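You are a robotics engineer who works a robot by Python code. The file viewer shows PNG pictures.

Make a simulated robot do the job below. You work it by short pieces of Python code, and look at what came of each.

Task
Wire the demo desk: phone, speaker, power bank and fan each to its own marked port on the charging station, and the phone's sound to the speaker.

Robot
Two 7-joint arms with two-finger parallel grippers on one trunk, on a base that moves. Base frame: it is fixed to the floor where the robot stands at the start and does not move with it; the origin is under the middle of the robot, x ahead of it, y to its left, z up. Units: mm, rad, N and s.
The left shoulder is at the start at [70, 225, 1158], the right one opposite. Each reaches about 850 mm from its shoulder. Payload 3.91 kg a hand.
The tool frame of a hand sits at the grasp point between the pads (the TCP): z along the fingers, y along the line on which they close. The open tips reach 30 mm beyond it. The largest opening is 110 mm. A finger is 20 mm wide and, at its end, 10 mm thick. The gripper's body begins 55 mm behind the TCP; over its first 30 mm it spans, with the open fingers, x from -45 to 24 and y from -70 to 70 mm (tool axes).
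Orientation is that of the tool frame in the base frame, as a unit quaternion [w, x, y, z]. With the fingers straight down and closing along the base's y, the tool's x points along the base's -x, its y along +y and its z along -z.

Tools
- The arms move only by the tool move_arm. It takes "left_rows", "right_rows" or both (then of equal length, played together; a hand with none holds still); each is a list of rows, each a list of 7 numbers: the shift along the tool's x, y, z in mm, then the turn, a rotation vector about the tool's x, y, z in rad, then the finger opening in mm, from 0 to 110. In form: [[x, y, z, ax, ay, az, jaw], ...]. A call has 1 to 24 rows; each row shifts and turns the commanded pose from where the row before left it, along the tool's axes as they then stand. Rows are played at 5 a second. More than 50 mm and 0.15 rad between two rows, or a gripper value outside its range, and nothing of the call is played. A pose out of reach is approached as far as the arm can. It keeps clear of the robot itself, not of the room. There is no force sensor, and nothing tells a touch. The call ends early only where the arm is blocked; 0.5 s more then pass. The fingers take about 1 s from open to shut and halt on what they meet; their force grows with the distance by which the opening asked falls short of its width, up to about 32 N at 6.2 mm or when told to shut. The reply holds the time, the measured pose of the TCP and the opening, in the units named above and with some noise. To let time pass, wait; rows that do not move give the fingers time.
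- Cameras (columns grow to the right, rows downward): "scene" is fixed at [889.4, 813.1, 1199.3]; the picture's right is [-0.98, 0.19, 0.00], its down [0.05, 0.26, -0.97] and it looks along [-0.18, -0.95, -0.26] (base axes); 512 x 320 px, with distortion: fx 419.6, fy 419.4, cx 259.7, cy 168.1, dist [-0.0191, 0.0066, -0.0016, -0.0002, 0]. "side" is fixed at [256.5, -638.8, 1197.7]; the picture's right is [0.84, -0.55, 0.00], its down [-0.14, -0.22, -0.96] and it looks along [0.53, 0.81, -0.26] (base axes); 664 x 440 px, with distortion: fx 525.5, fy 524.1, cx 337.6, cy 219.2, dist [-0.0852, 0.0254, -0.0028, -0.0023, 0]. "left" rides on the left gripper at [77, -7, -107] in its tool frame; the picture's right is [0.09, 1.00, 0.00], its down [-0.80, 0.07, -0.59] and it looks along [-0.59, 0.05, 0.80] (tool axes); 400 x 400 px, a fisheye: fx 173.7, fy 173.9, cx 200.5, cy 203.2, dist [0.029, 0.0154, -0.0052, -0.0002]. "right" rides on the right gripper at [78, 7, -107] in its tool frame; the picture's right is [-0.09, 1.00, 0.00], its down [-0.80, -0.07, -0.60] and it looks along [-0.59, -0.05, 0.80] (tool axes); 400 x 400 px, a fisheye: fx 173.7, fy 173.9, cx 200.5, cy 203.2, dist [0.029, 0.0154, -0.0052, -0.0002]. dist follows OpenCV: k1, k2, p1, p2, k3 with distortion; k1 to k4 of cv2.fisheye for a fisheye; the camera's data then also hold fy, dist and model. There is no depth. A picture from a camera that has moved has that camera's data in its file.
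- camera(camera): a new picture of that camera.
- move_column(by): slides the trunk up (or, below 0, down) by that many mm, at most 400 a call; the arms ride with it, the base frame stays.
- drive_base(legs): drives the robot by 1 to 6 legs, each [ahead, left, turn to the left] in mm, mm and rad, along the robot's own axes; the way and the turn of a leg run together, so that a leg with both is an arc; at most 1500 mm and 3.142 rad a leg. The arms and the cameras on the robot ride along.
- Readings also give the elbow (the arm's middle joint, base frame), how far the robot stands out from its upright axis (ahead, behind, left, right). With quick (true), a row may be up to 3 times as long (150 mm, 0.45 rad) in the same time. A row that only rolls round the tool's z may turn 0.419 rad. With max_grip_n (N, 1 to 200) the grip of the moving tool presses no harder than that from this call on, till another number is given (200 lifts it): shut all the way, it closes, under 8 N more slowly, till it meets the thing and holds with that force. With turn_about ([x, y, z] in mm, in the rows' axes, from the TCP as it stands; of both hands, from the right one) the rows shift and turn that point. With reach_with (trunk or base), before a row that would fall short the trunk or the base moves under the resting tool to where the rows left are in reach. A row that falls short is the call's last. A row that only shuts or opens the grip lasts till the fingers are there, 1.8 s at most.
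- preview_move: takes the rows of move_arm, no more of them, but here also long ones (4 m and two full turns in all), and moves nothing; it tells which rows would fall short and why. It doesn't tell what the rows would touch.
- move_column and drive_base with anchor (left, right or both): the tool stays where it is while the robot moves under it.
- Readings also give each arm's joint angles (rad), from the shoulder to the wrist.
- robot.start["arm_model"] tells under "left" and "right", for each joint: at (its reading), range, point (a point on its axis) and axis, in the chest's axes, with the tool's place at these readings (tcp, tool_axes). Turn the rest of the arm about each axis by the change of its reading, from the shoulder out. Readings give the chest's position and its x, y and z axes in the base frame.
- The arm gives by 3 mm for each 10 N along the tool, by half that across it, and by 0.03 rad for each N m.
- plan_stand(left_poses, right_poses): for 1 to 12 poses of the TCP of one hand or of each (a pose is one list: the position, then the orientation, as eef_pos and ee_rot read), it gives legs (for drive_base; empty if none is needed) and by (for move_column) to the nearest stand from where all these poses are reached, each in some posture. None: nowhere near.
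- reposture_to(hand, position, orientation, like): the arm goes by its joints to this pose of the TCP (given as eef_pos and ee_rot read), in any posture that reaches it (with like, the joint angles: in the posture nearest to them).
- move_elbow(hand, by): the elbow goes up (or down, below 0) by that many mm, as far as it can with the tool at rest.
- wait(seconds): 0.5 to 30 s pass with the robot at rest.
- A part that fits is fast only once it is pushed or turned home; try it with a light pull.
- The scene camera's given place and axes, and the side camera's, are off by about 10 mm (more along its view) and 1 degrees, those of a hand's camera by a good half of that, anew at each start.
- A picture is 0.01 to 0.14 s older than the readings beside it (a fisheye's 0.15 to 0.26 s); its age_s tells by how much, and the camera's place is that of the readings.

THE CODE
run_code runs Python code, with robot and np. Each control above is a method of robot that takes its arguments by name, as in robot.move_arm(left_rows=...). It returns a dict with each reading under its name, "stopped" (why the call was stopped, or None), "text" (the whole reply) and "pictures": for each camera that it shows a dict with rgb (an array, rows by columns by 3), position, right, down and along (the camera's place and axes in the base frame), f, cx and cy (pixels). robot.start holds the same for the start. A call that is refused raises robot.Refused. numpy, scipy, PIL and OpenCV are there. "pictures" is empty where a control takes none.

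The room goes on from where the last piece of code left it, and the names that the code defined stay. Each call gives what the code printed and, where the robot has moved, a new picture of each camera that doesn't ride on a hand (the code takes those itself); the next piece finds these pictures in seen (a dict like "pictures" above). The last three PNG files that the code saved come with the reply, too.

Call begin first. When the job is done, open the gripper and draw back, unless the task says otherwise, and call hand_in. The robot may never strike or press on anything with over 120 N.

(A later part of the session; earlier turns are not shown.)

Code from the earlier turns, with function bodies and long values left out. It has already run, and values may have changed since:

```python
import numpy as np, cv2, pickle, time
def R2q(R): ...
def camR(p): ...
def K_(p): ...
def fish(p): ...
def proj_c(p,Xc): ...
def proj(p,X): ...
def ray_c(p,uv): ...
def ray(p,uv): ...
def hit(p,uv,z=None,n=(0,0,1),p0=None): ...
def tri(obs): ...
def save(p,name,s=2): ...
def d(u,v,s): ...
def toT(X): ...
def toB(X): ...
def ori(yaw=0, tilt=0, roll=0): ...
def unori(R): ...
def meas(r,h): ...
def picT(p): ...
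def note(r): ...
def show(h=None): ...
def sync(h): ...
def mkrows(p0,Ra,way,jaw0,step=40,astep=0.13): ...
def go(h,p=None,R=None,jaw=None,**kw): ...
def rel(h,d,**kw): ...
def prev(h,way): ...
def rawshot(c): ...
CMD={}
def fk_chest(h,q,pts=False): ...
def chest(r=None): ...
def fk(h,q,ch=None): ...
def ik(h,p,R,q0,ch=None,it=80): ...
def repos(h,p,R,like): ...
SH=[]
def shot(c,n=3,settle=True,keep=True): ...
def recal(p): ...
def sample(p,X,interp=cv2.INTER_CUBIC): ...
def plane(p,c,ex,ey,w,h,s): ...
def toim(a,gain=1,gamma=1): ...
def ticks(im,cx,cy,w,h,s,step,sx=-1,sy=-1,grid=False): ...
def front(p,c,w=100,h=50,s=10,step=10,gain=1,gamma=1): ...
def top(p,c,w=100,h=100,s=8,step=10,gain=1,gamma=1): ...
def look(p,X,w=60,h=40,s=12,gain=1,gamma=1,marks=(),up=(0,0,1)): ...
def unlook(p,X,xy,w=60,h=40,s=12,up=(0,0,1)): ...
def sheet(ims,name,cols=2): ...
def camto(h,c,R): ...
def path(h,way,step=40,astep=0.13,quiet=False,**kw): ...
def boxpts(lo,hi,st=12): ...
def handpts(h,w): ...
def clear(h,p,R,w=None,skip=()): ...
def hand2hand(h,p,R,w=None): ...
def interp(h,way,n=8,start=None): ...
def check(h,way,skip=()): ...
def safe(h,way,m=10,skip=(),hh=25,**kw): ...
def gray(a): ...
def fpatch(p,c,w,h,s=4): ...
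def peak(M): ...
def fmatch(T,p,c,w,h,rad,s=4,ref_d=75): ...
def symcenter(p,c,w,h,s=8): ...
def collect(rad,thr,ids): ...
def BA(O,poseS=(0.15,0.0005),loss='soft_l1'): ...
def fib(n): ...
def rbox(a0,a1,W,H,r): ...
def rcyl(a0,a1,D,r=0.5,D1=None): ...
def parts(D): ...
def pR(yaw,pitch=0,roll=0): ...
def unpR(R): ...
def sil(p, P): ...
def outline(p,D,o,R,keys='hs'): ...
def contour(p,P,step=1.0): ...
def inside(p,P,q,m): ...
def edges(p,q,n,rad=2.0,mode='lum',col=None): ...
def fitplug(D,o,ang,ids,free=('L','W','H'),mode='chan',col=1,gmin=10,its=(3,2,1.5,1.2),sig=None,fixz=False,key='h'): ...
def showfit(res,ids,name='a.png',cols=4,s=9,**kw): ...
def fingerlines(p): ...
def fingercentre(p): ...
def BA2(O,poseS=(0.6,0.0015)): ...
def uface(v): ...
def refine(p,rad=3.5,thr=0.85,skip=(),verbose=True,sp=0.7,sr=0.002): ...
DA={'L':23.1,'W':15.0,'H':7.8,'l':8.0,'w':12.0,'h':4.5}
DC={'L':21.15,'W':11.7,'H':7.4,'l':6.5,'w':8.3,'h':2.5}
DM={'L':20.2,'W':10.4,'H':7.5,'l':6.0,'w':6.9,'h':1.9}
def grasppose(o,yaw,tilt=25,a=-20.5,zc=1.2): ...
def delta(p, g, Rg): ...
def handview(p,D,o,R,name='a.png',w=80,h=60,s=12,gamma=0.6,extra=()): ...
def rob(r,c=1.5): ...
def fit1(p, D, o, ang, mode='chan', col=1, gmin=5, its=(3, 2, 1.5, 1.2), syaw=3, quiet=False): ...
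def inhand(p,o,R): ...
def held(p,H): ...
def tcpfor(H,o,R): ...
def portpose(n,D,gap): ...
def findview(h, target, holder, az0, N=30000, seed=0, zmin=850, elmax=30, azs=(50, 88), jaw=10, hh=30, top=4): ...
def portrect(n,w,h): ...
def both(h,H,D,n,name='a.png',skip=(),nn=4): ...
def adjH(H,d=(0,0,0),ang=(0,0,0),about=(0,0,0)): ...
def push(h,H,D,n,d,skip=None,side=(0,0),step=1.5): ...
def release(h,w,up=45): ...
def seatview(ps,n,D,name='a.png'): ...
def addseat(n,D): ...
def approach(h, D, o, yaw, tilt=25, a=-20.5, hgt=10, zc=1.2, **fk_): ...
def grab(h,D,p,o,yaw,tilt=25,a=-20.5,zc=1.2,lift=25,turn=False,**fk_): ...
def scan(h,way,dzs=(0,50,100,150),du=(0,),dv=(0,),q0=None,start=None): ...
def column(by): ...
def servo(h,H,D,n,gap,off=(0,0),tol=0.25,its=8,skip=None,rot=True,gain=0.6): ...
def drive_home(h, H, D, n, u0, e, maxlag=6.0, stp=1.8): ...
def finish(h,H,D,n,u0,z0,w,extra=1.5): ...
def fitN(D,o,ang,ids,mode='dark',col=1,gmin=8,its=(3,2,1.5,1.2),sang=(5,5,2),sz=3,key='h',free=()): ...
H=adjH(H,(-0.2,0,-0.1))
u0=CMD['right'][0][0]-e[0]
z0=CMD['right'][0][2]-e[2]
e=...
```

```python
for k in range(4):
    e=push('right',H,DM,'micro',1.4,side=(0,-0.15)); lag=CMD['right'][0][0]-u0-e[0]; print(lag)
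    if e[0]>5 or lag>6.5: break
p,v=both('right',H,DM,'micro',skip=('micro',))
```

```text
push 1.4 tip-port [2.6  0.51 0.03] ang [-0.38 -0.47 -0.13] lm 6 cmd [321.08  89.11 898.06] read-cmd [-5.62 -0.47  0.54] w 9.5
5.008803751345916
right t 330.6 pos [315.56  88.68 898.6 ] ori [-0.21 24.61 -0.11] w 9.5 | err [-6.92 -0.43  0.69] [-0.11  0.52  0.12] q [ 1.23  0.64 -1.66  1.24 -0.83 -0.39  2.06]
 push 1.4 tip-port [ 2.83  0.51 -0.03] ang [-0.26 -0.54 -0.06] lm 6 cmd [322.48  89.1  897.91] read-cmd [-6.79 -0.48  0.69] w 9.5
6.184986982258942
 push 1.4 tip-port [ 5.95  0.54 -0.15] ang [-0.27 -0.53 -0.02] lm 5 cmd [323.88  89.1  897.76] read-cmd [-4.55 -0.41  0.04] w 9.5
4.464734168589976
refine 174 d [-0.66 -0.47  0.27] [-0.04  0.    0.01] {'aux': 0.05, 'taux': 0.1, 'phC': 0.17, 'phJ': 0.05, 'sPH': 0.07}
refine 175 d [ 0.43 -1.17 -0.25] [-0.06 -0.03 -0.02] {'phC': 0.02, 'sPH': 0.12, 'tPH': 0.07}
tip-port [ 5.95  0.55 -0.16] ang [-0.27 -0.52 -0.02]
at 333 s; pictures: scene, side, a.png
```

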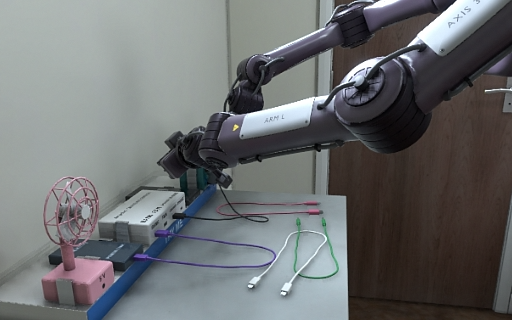

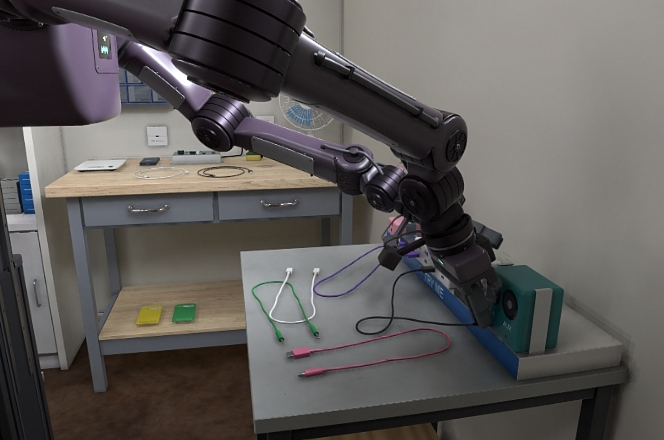

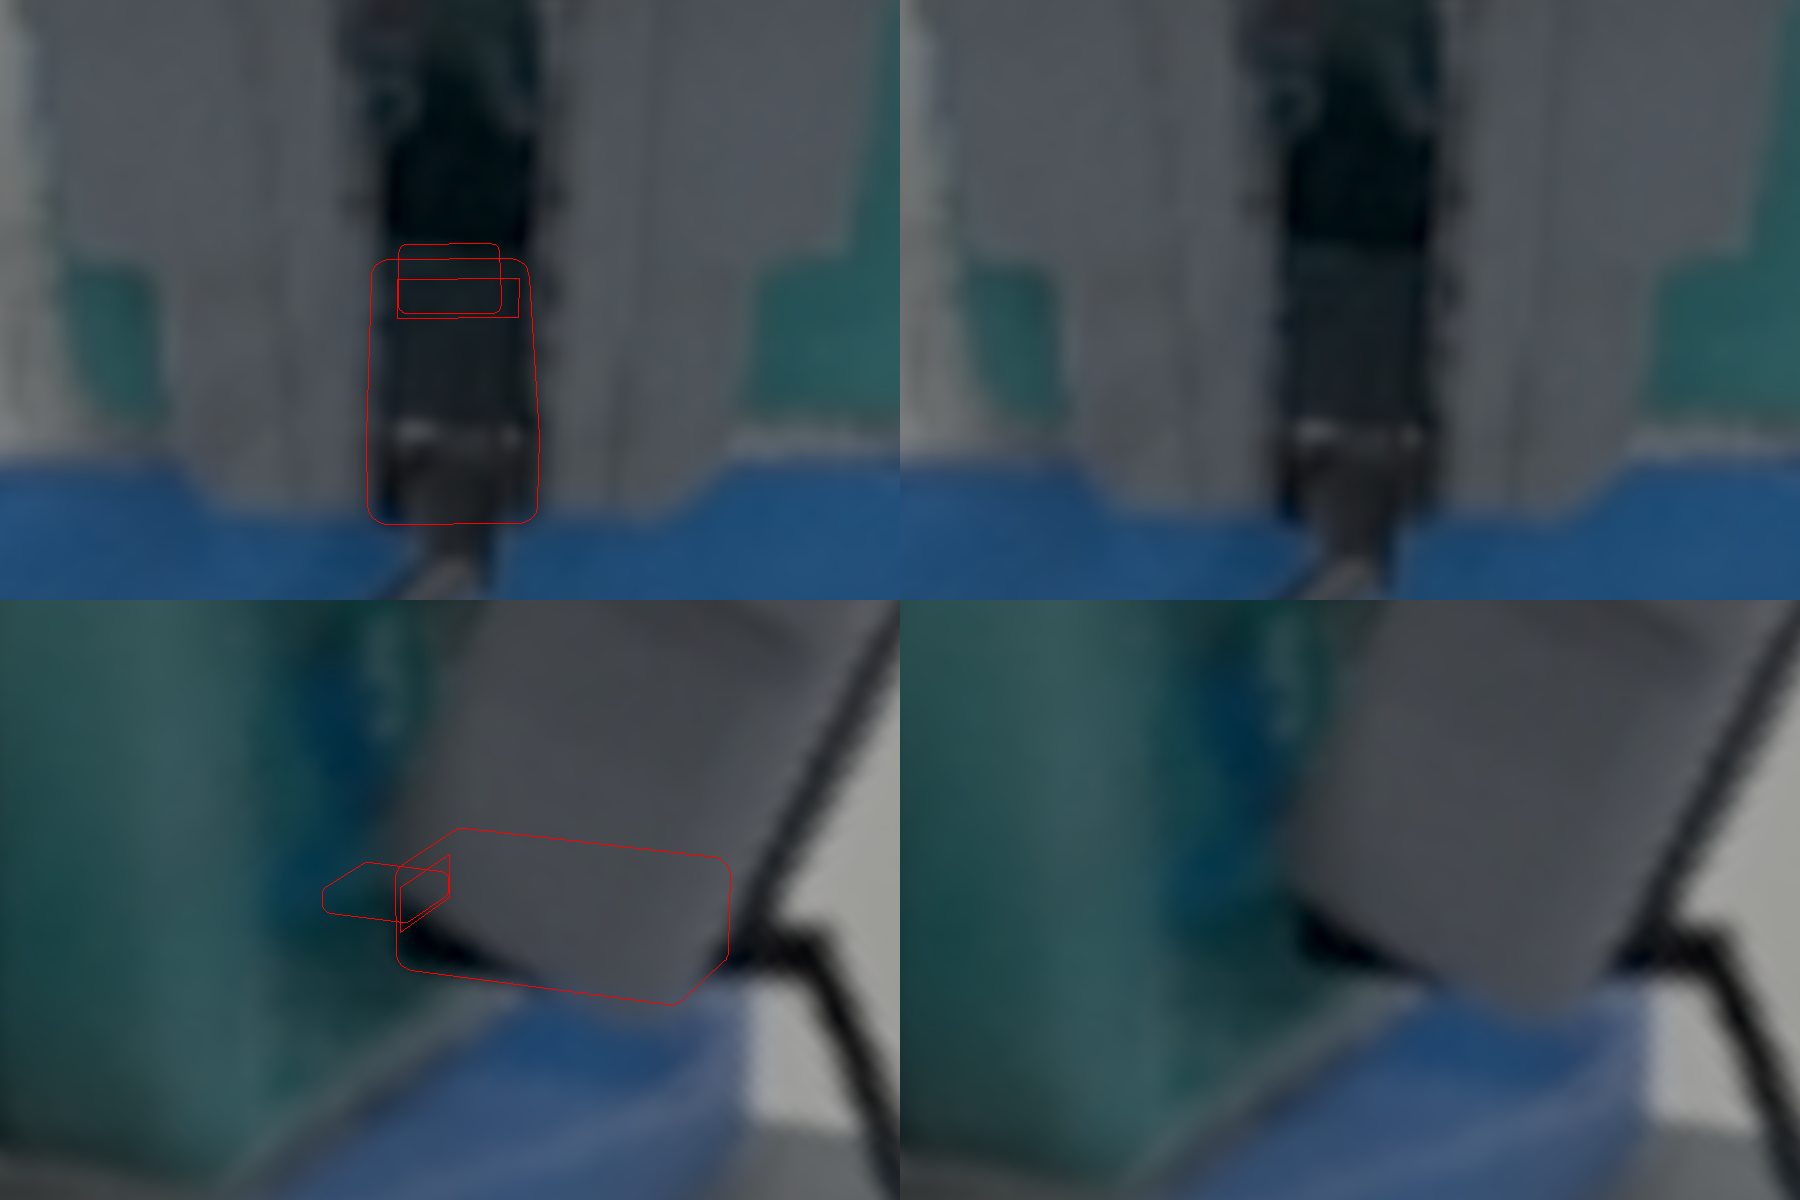

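```python
p,v=finish('right',H,DM,'micro',u0+0.5,z0-0.3,22,extra=1.5)
safe('left',[([300,280,1010],None),([220,420,1020],ori(-20,55,-15)),([160,430,950],ori(0,5),90)],quiet=True)
safe('right',[([250,120,960],ori(0,20),90),([150,130,930],ori(0,5))],quiet=True)
pl=refine(shot('left')); pr=refine(shot('right'))
sheet([top(pl,[150,400,824],w=260,h=280,s=3.6,step=20),top(pr,[150,140,824],w=260,h=280,s=3.6,step=20)],'b.png')
```

```text
right t 333.0 pos [319.38  88.82 897.8 ] ori [-0.37 24.54 -0.33] w 9.5 | err [-6.   -0.27  0.04] [-0.33  0.59 -0.04] q [ 1.23  0.62 -1.65  1.22 -0.83 -0.39  2.05]
 push 1.5 tip-port [ 5.84  0.51 -0.15] ang [-0.36 -0.68 -0.16] lm 4 cmd [325.38  89.09 897.76] read-cmd [-5.9  -0.23  0.14] w 9.5
 push -5.577416263212001 tip-port [ 5.84  0.59 -0.03] ang [-0.38 -0.12  0.  ] lm 6 cmd [319.8   89.12 899.24] read-cmd [-0.61 -0.37 -1.64] w 9.5
 push -1.8 tip-port [5.78 0.56 0.02] ang [-0.33  0.37  0.18] lm 5 cmd [318.    89.13 899.54] read-cmd [ 0.92 -0.5  -2.14] w 9.5
after pull -0.06
refine 179 d [ 0.42  0.56 -0.2 ] [-0.01 -0.02  0.01] {'aux': 0.04, 'taux': 0.03, 'sPH': 0.03, 'tPH': 0.03}
refine 180 d [ 1.14 -0.51  0.01] [-0.04 -0.06  0.02] {'phC': 0.06, 'phJ': 0.07, 'sPH': 0.09, 'tPH': 0.06}
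refine: none
refine: none
at 348 s; pictures: scene, side, a.png, b.png
```

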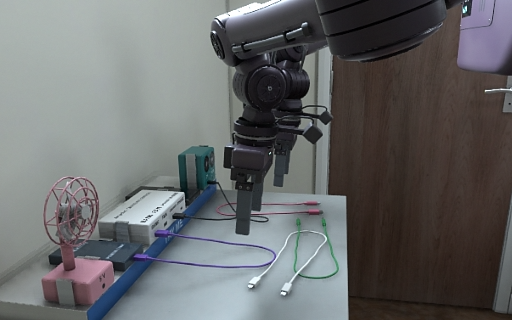

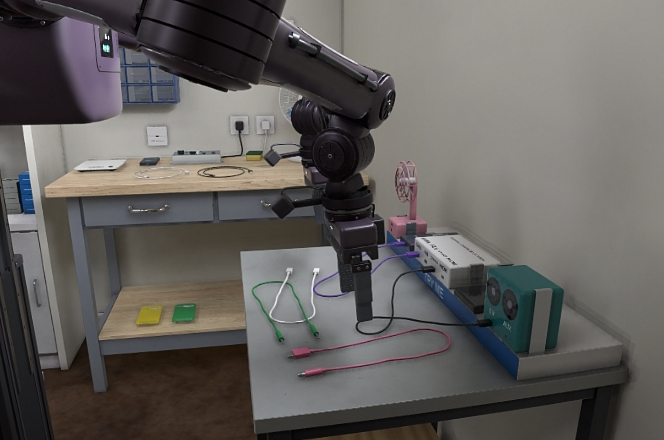

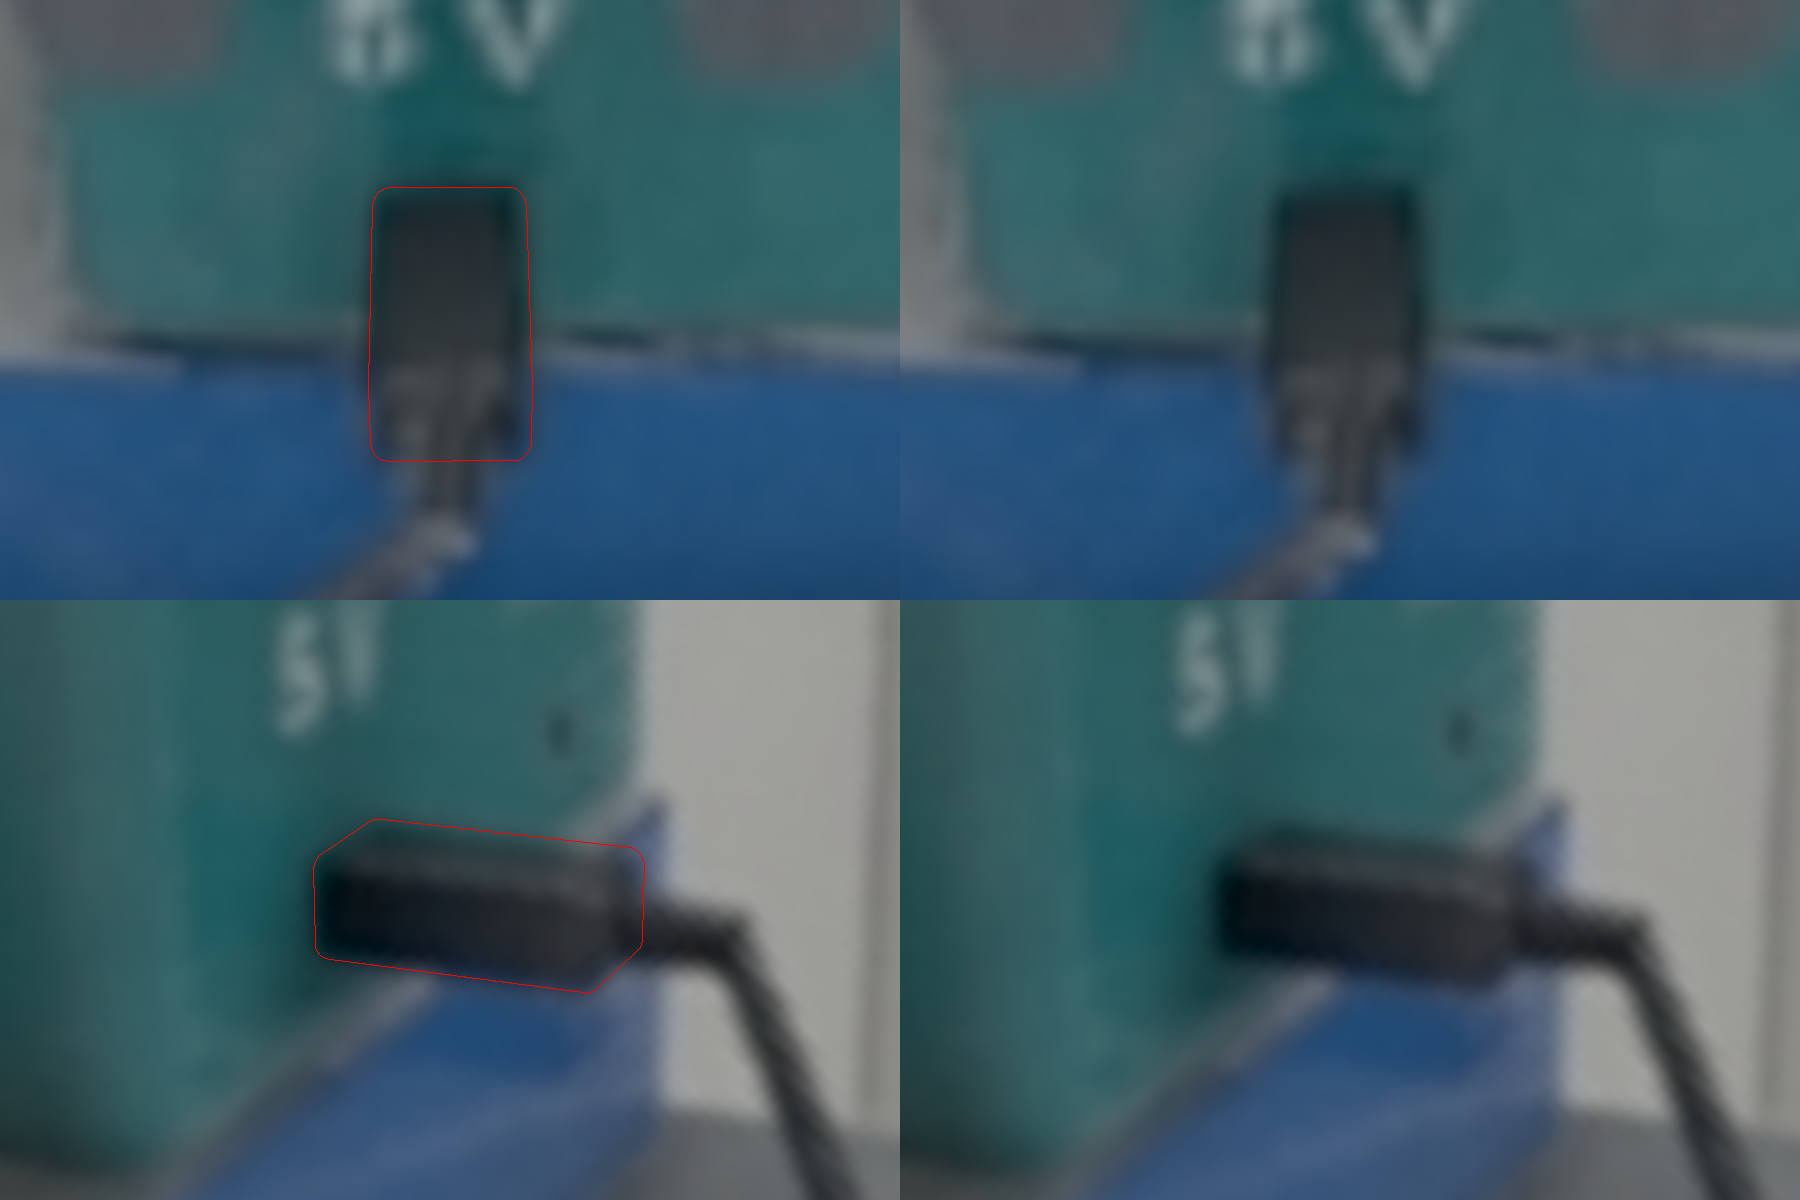

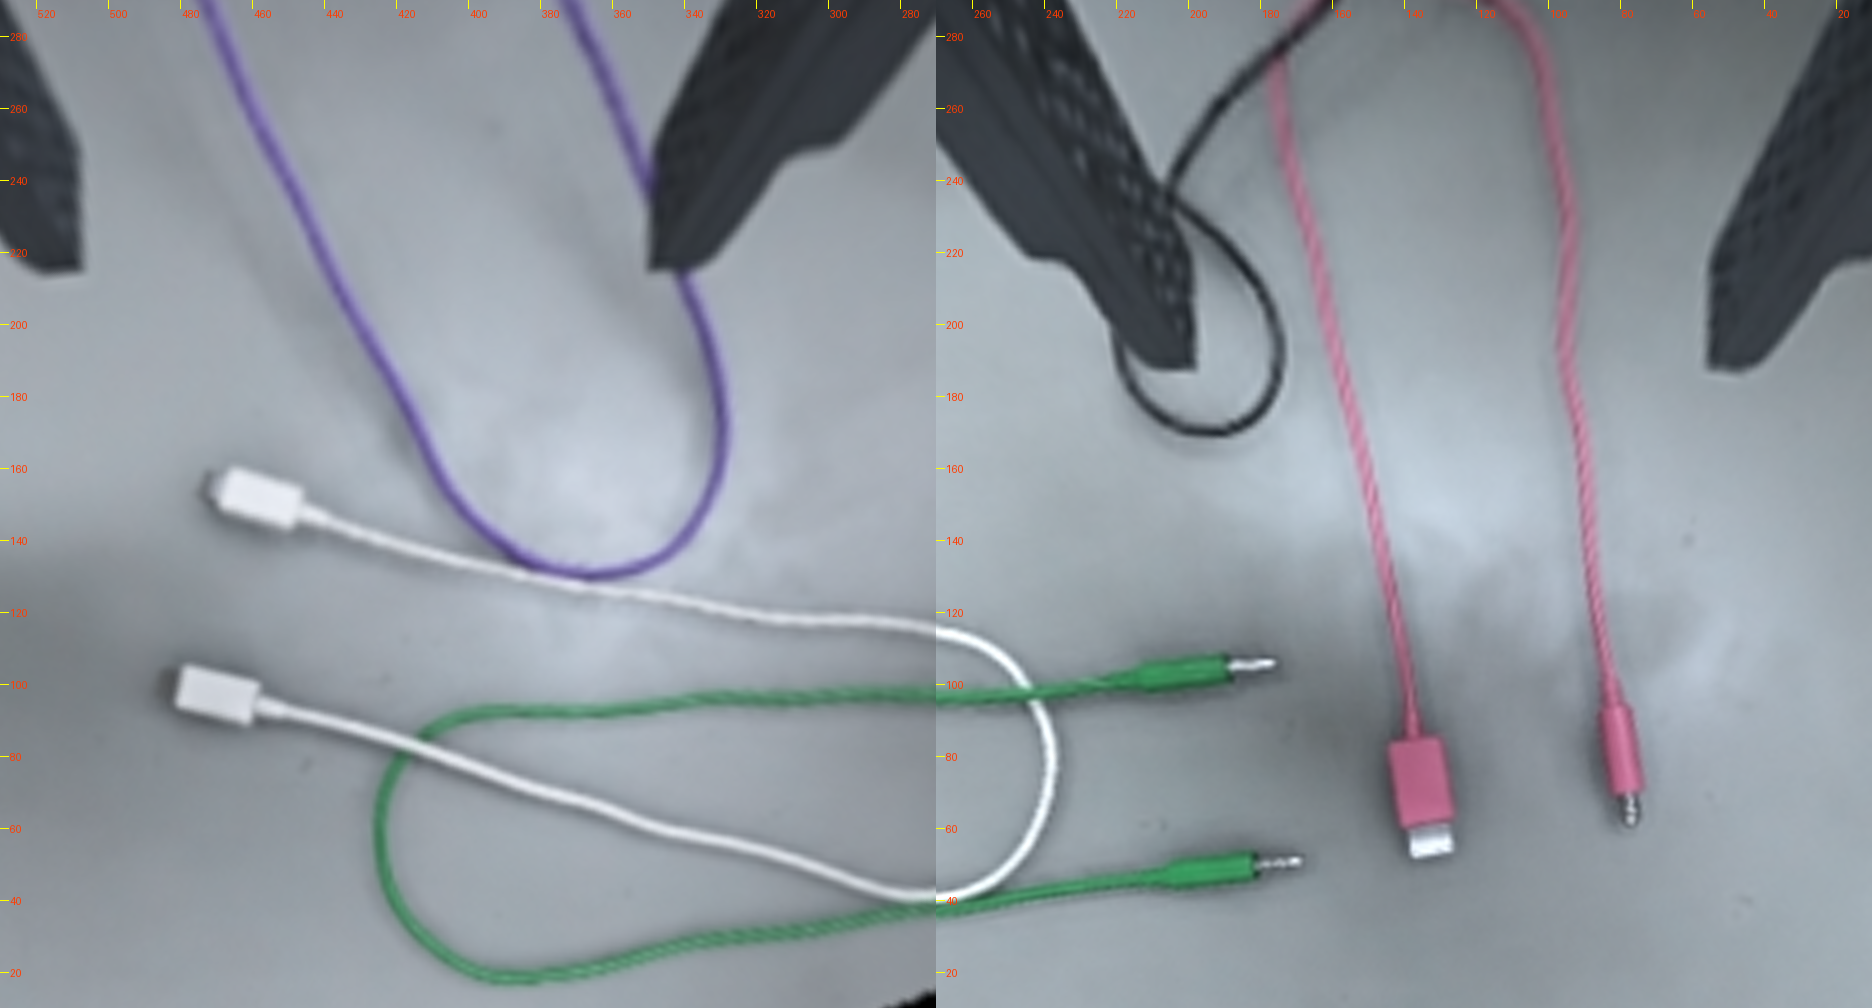

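```python
safe('left',[([150,540,1020],ori(0,20))],quiet=True)
GV=[pr['id']]
for c,R in [([10,185,885],ori(0,48)),([45,120,885],ori(60,48)),([20,40,885],ori(45,48)),([15,140,885],ori(-40,48))]:
    try: safe('right',[(camto('right',c,R),R,60)],quiet=True)
    except RuntimeError as e: print('skip',c,e); continue
    GV.append(refine(shot('right',4))['id'])
print(GV)
ims=[]
for j in GV[1:]:
    ims+=[look(SH[j],q,w=60,h=40,s=10,gamma=0.7) for q in([105,192,825],[50,185,825],[78,79,825])]
sheet(ims,'a.png',3)
```

```text
refine: none
refine 184 d [ 0.07 -0.34  0.44] [-0.02 -0.05 -0.03] {'phJ': 0.03}
refine 185 d [-0.1  -0.   -0.71] [-0.01  0.07 -0.  ] {'aux': 0.08, 't5v': 0.23, 'taux': 0.08}
refine: none
[182, 183, 184, 185, 186]
at 360 s; pictures: scene, side, a.png
```

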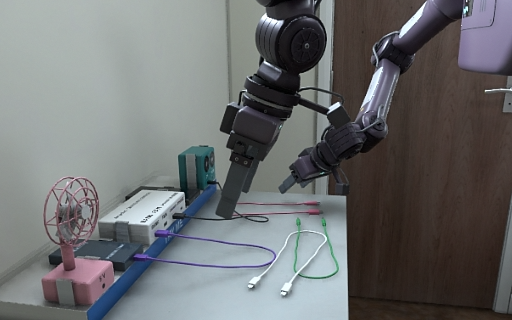

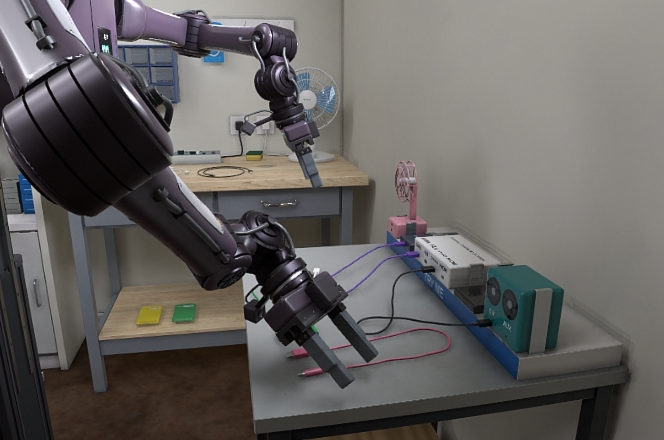

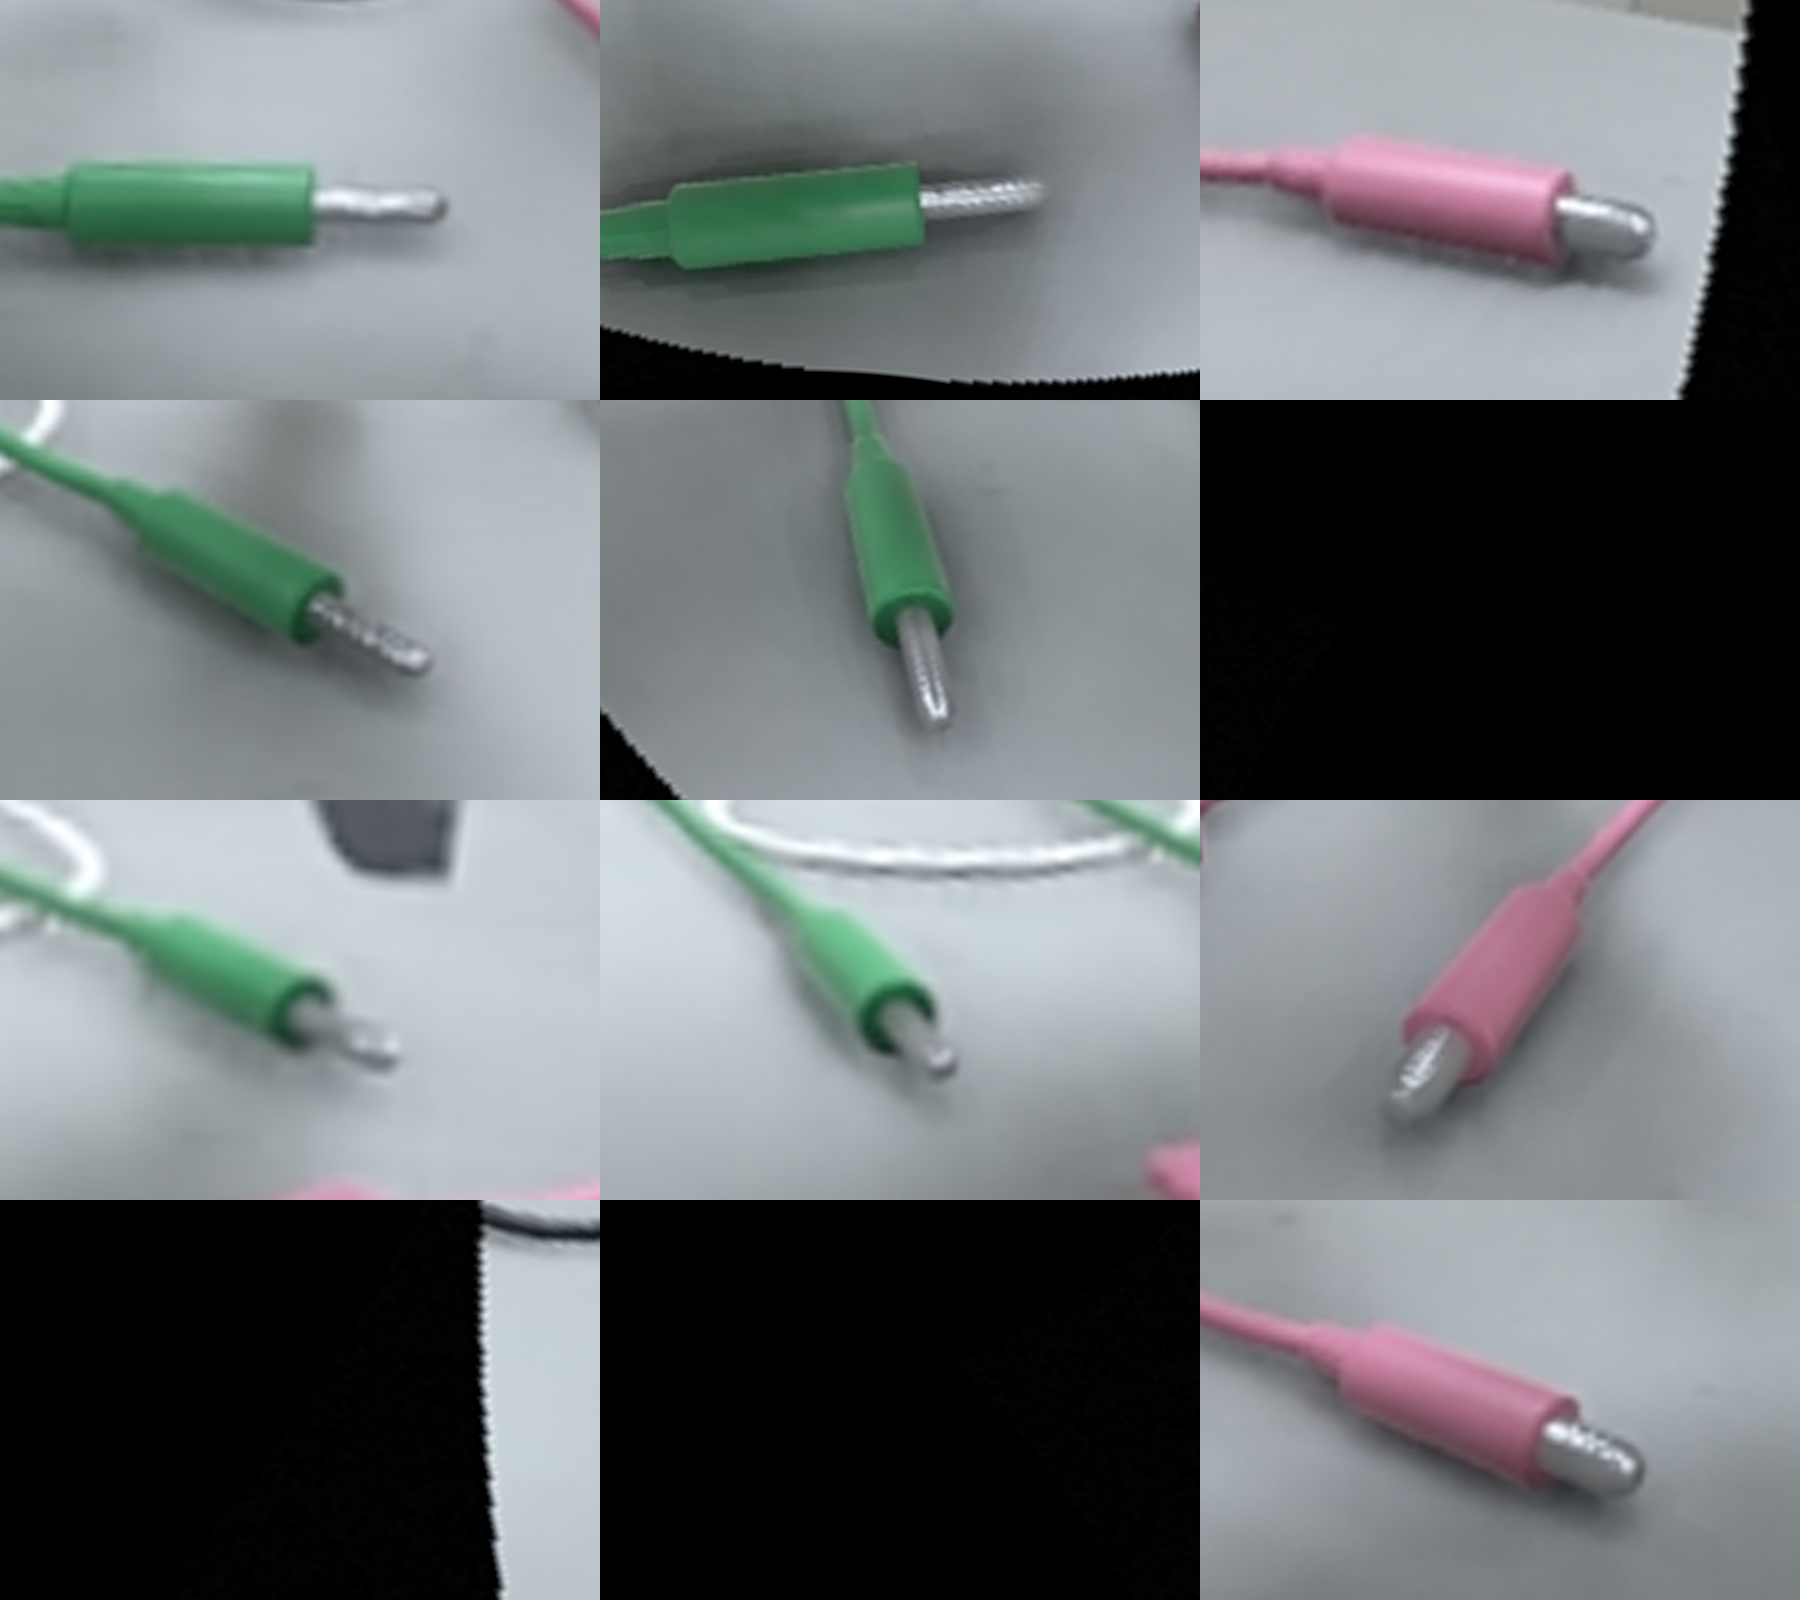

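```python
DJ={'round':1,'L':24,'W':8,'H':8,'l':13.5,'w':3.5,'h':3.5,'r':0.3}; DB={'round':1,'L':24,'W':9,'H':9,'l':9.5,'w':5.5,'h':5.5,'r':0.3}
gF=fitN(DJ,np.array([104.5,190,824.5]),(-84,0,0),[182,183,184,185],mode='chan',col=0,free=('L','W'),sang=(5,3,0.1),its=(4,3,2,1.5))
gN=fitN(DJ,np.array([50,183,824.5]),(-84,0,0),[182,183,184,185],mode='chan',col=0,free=('L','W'),sang=(5,3,0.1),its=(4,3,2,1.5))
pB=fitN(DB,np.array([70,78,825.]),(-170,0,0),[182,183,185,186],mode='chan',col=1,free=('L','W'),sang=(5,3,0.1),its=(4,3,2,1.5))
pA=fitN(DA,np.array([62,134,824.5]),(-172,0,0),[182,183,185,186],mode='chan',col=1,sang=(5,3,2),its=(4,3,2,1.5))
ims=[]
for res,ids_ in[(gF,[183,184]),(gN,[183,184]),(pB,[183,186]),(pA,[183,186])]:
    E,o_,R_,off=res
    ims+=[look(SH[j],o_-R_[:,0]*6,w=50,h=36,s=9,gamma=0.7,marks=outline(SH[j],E,o_+off[j],R_)) for j in ids_]
sheet(ims,'a.png',4)
g,Rg=grasppose(gF[1],-84,20,-21)
for h in['left','right']: scan(h,[([130,250,950],ori(-40,20)),(g+[0,0,40],Rg),(g,Rg),(g+[-15,100,0],Rg)],dzs=(0,60))
g,Rg=grasppose(pA[1],-172)
scan('right',[([130,150,950],ori(-90,25)),(g+[0,0,40],Rg),(g,Rg),(g+[20,30,120],ori(-120,25)),([200,330,950],ori(-20,25)),([325,353,897],ori(0,25))],dzs=(0,60,110))
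scan('left',[([130,250,950],ori(-90,25)),(g+[0,0,40],Rg),(g,Rg),(g+[20,30,120],ori(-120,25)),([200,330,950],ori(-20,25)),([325,353,897],ori(0,25))],dzs=(0,60,110))
```

```text
o [104.76 189.96 823.96] ang [-82.71  -2.18  -0.  ] bias 0.0 {'L': 23.93, 'W': 8.12} med 0.13
o [ 49.61 182.77 823.66] ang [-81.98  -0.92   0.  ] bias 0.0 {'L': 23.78, 'W': 8.21} med 0.22
o [ 69.91  79.48 822.96] ang [-171.3     1.46   -0.  ] bias -0.0 {'L': 24.2, 'W': 11.27} med 0.31
o [ 61.95 135.22 823.62] ang [-170.54   -0.2     1.04] bias -0.03 {} med 0.17
left du 0 dv 0 dz 0 err 0.0 margins [0.39 0.5  0.52 0.54] min 0.31 elbow z 1172
left du 0 dv 0 dz 60 err 0.0 margins [0.45 0.54 0.53 0.59] min 0.39 elbow z 1182
right du 0 dv 0 dz 0 err 0.0 margins [0.18 0.09 0.2  0.16] min 0.09 elbow z 1049
right du 0 dv 0 dz 60 err 0.0 margins [0.34 0.25 0.37 0.34] min 0.25 elbow z 1103
right du 0 dv 0 dz 0 err 145.7 margins [0.   0.   0.   0.   0.38 0.3 ] min 0.0 elbow z 1042
right du 0 dv 0 dz 60 err 63.8 margins [0.08 0.   0.09 0.   0.48 0.21] min 0.0 elbow z 1103
right du 0 dv 0 dz 110 err 14.6 margins [0.21 0.13 0.31 0.   0.47 0.01] min 0.0 elbow z 1155
left du 0 dv 0 dz 0 err 157.0 margins [0.53 0.   0.   0.42 0.38 0.58] min 0.0 elbow z 1164
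left du 0 dv 0 dz 60 err 243.4 margins [0.55 0.   0.   0.39 0.54 0.51] min 0.0 elbow z 1192
left du 0 dv 0 dz 110 err 298.3 margins [0.59 0.   0.   0.34 0.75 0.39] min 0.0 elbow z 1223
at 360 s; pictures: a.png
```

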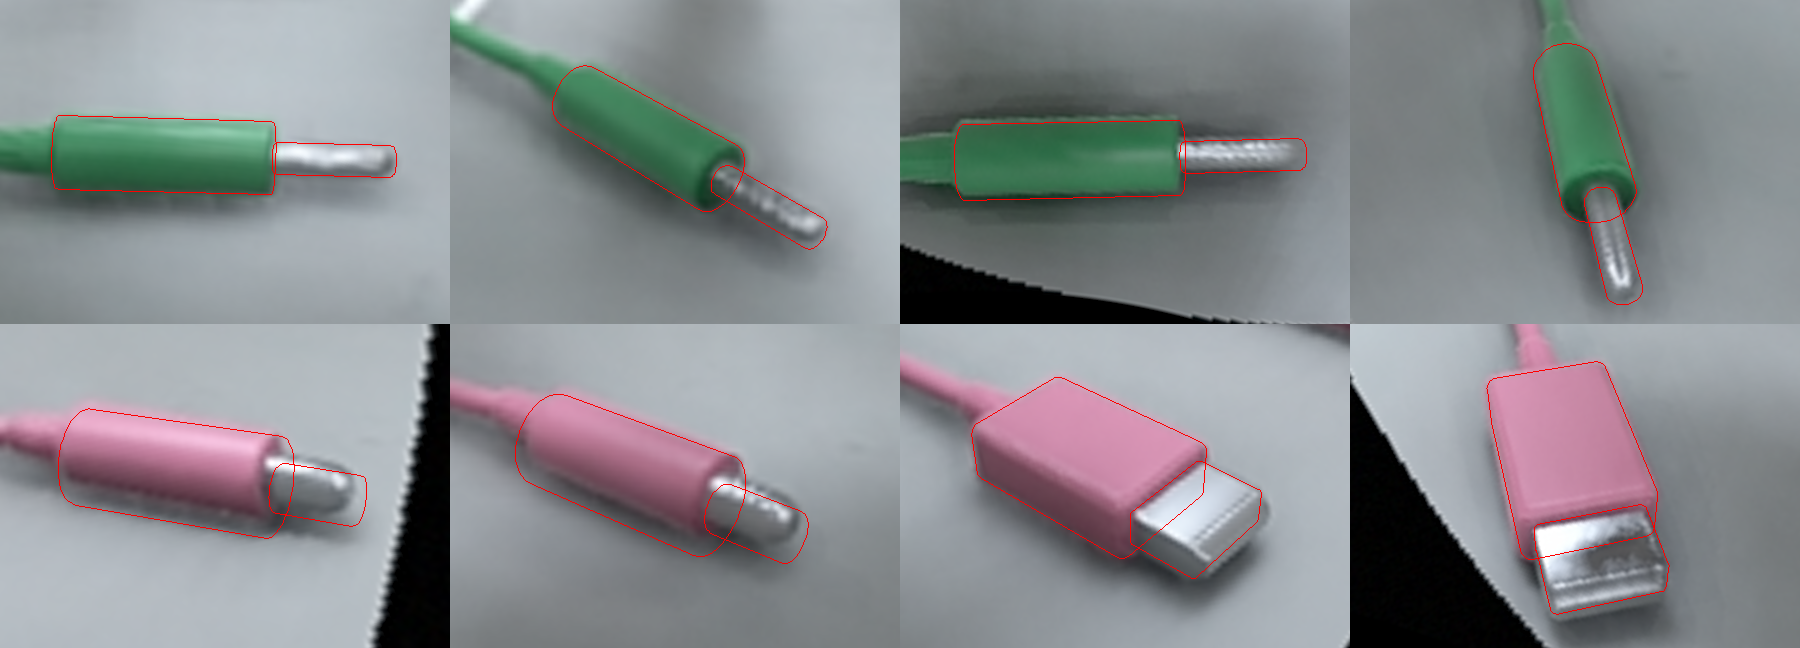

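```python
PINK=dict(mode='chroma',col=(1,-1,0)); GREEN=dict(mode='chroma',col=(-1,1,0))
pB=fitN(DB,np.array([70,78,824.5]),(-171,0,0),[182,183,185,186],free=('L','W'),sang=(5,2,0.1),its=(3,2,1.5),**PINK)
showfit(pB,[182,183,185,186],'b.png')
safe('right',[([120,60,980],ori(-20,35)),([130,-30,1050],ori(0,30))],quiet=True)
g,Rg=grasppose(gF[1],-82.7,20,-21)
safe('left',[([130,300,960],ori(-40,20),22),(g+[0,0,40],Rg)])
p,o,yaw=approach('left',DJ,gF[1]*[1,1,0]+[0,0,824.2],-82.7,tilt=20,a=-21,zc=0.8,mode='chan',col=0)
```

```text
o [ 69.57  79.5  824.75] ang [-171.03   -0.11   -0.  ] bias -0.01 {'L': 23.36, 'W': 9.24} med 0.12
left t 367.7 pos [101.4  213.76 891.2 ] ori [-82.42  19.53   0.01] w 21.8 | err [-0.58  2.11 -2.21] [0.47 0.05 0.28] q [ 1.27  0.18 -1.83  1.5  -0.88 -0.21  1.35]
refine 187 d [-0.37 -0.58 -0.38] [-0.06  0.05 -0.05] {'phC': 0.06, 'sPH': 0.06}
fit1 [104.48 189.51 -82.41   0.11] n 63 med 0.1
refine: none
fit1 [104.34 189.92 -82.48   0.1 ] n 67 med 0.12
tcp [102.52 212.67 864.65] [-82.5   19.6   -0.03] want [101.46 211.59 853.01]
at 370 s; pictures: scene, side, b.png, a.png
```

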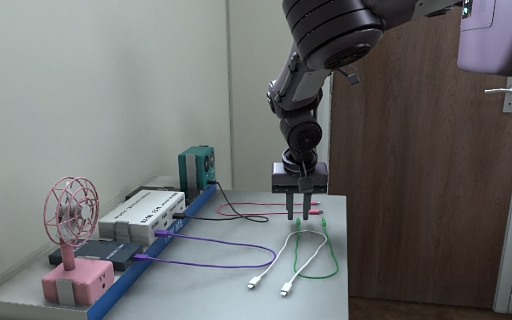

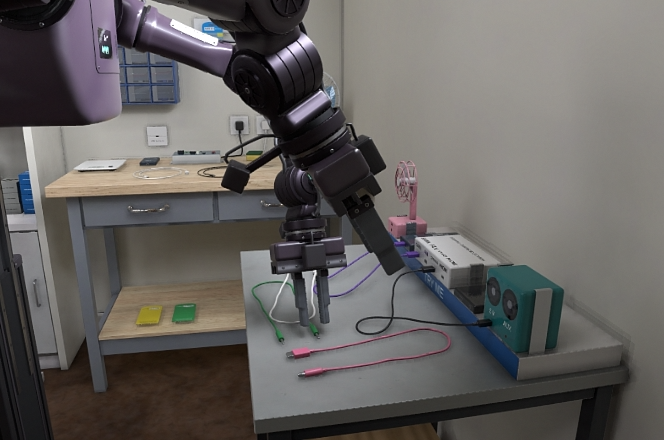

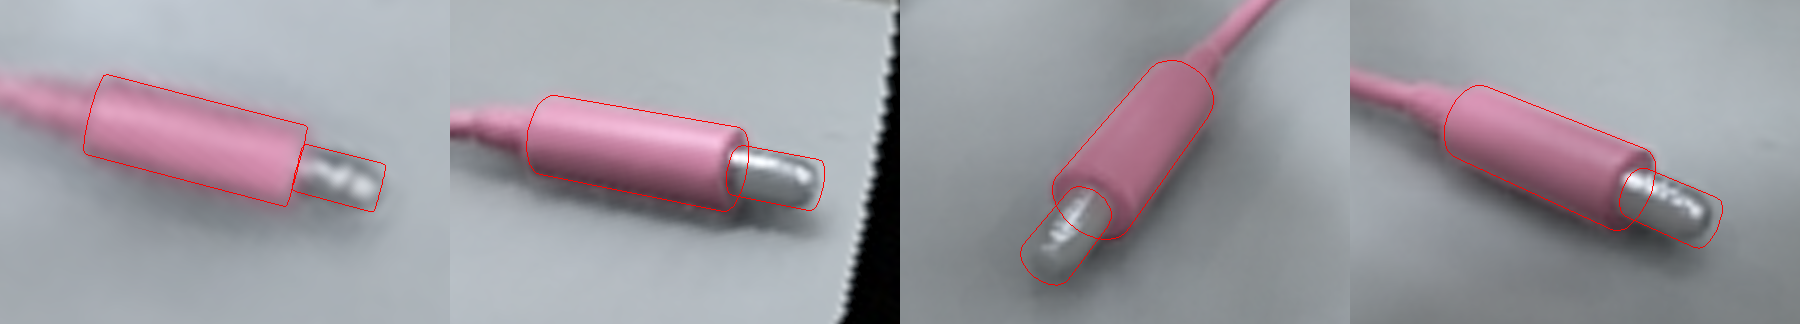

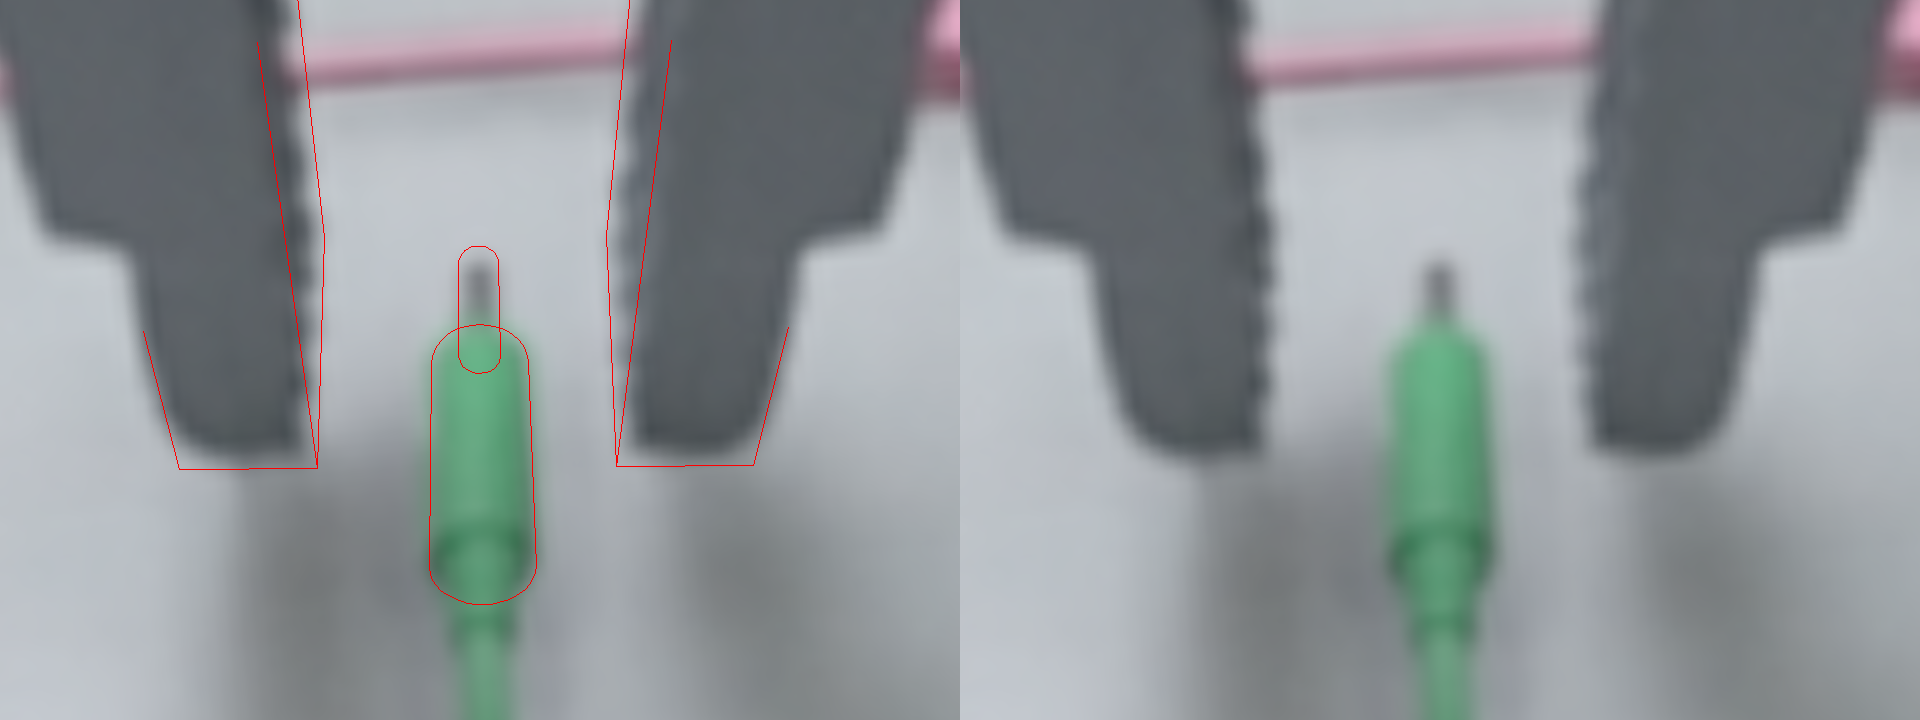

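```python
DB.update(L=23.6,W=9.1,H=9.1)
safe('left',[(CMD['left'][0]+[0,0,80],None),([150,450,1020],ori(-30,25)),([150,640,1060],ori(0,30))],quiet=True)
WHITE=dict(mode='bright')
o,R=fit1(pl,DC,np.array([153,468,824.2]),(78,0,0),**WHITE)
g,Rg=grasppose(o,unpR(R)[0],a=-20)
safe('right',[([140,300,980],ori(40,25),24),(g+[0,0,40],Rg)])
p,o,yaw=approach('right',DC,o,unpR(R)[0],a=-20,**WHITE)
```

```text
fit1 [154.45 467.89  74.13  -0.46] n 61 med 0.12
right t 377.6 pos [150.53 444.79 892.9 ] ori [73.94 24.84 -0.16] w 24.0 | err [ 2.54 -0.39 -0.32] [-0.19 -0.11 -0.19] q [ 0.94  0.11 -1.36  1.26 -0.99 -0.48  1.08]
refine 189 d [-0.62 -1.2  -0.36] [ 0.    0.03 -0.12] {'sFAN': 0.09, 'tBANK': 0.2, 'tFAN': 0.08}
fit1 [154.5  468.31  73.2   -0.22] n 66 med 0.09
refine 190 d [-0.14 -0.97 -0.46] [-0.02  0.04 -0.08] {'sFAN': 0.12, 'tBANK': 0.09}
fit1 [153.27 467.41  73.37  -0.  ] n 66 med 0.14
tcp [147.19 444.82 862.49] [73.05 25.08 -0.13] want [146.44 444.8  853.22]
at 380 s; pictures: scene, side, a.png
```

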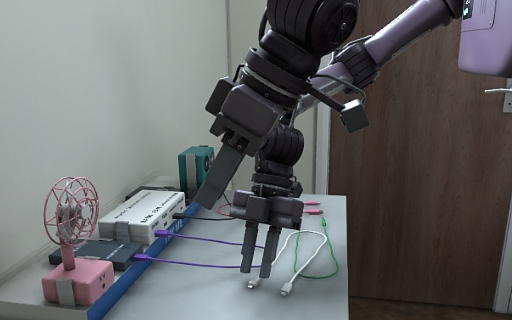

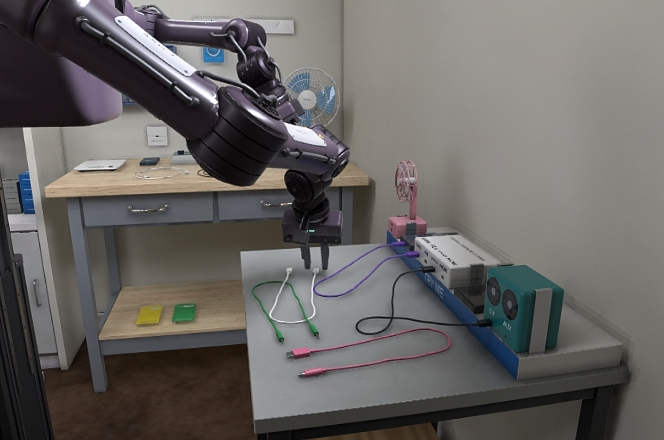

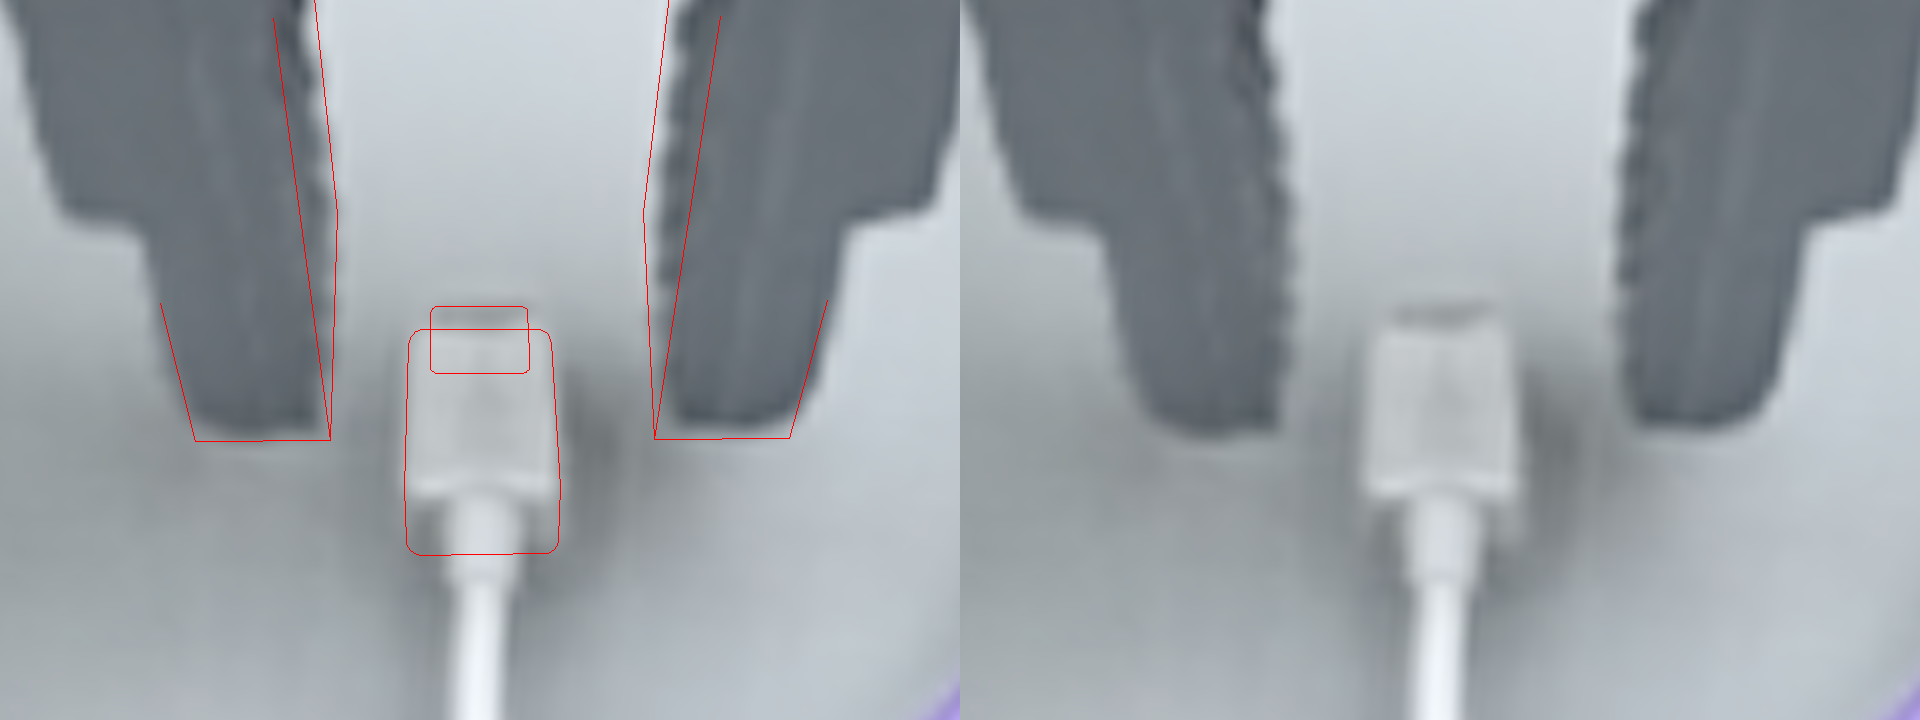

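```python
H=grab('right',DC,p,o,73.2,a=-20,zc=1.2,lift=20,**WHITE)
safe('right',[(CMD['right'][0]+[-15,-25,70],None)],step=12)
```

```text
refine 191 d [ 0.28 -1.07 -0.15] [ 0.02  0.02 -0.09] {'tBANK': 0.04}
fit1 [154.18 468.73  73.09   0.06] n 73 med 0.18
tcp [146.36 445.97 852.95] [72.87 25.15 -0.07] inhand [-9.56 -0.74 36.24]
w 10.9
w 10.9
right t 386.5 pos [128.61 419.75 945.2 ] ori [72.92 25.22 -0.24] w 10.9 | err [-1.42 -0.69 -0.71] [ 0.14 -0.29 -0.27] q [ 0.96  0.22 -1.3   1.51 -1.14 -0.53  1.25]
at 387 s; pictures: scene, side, a.png
```

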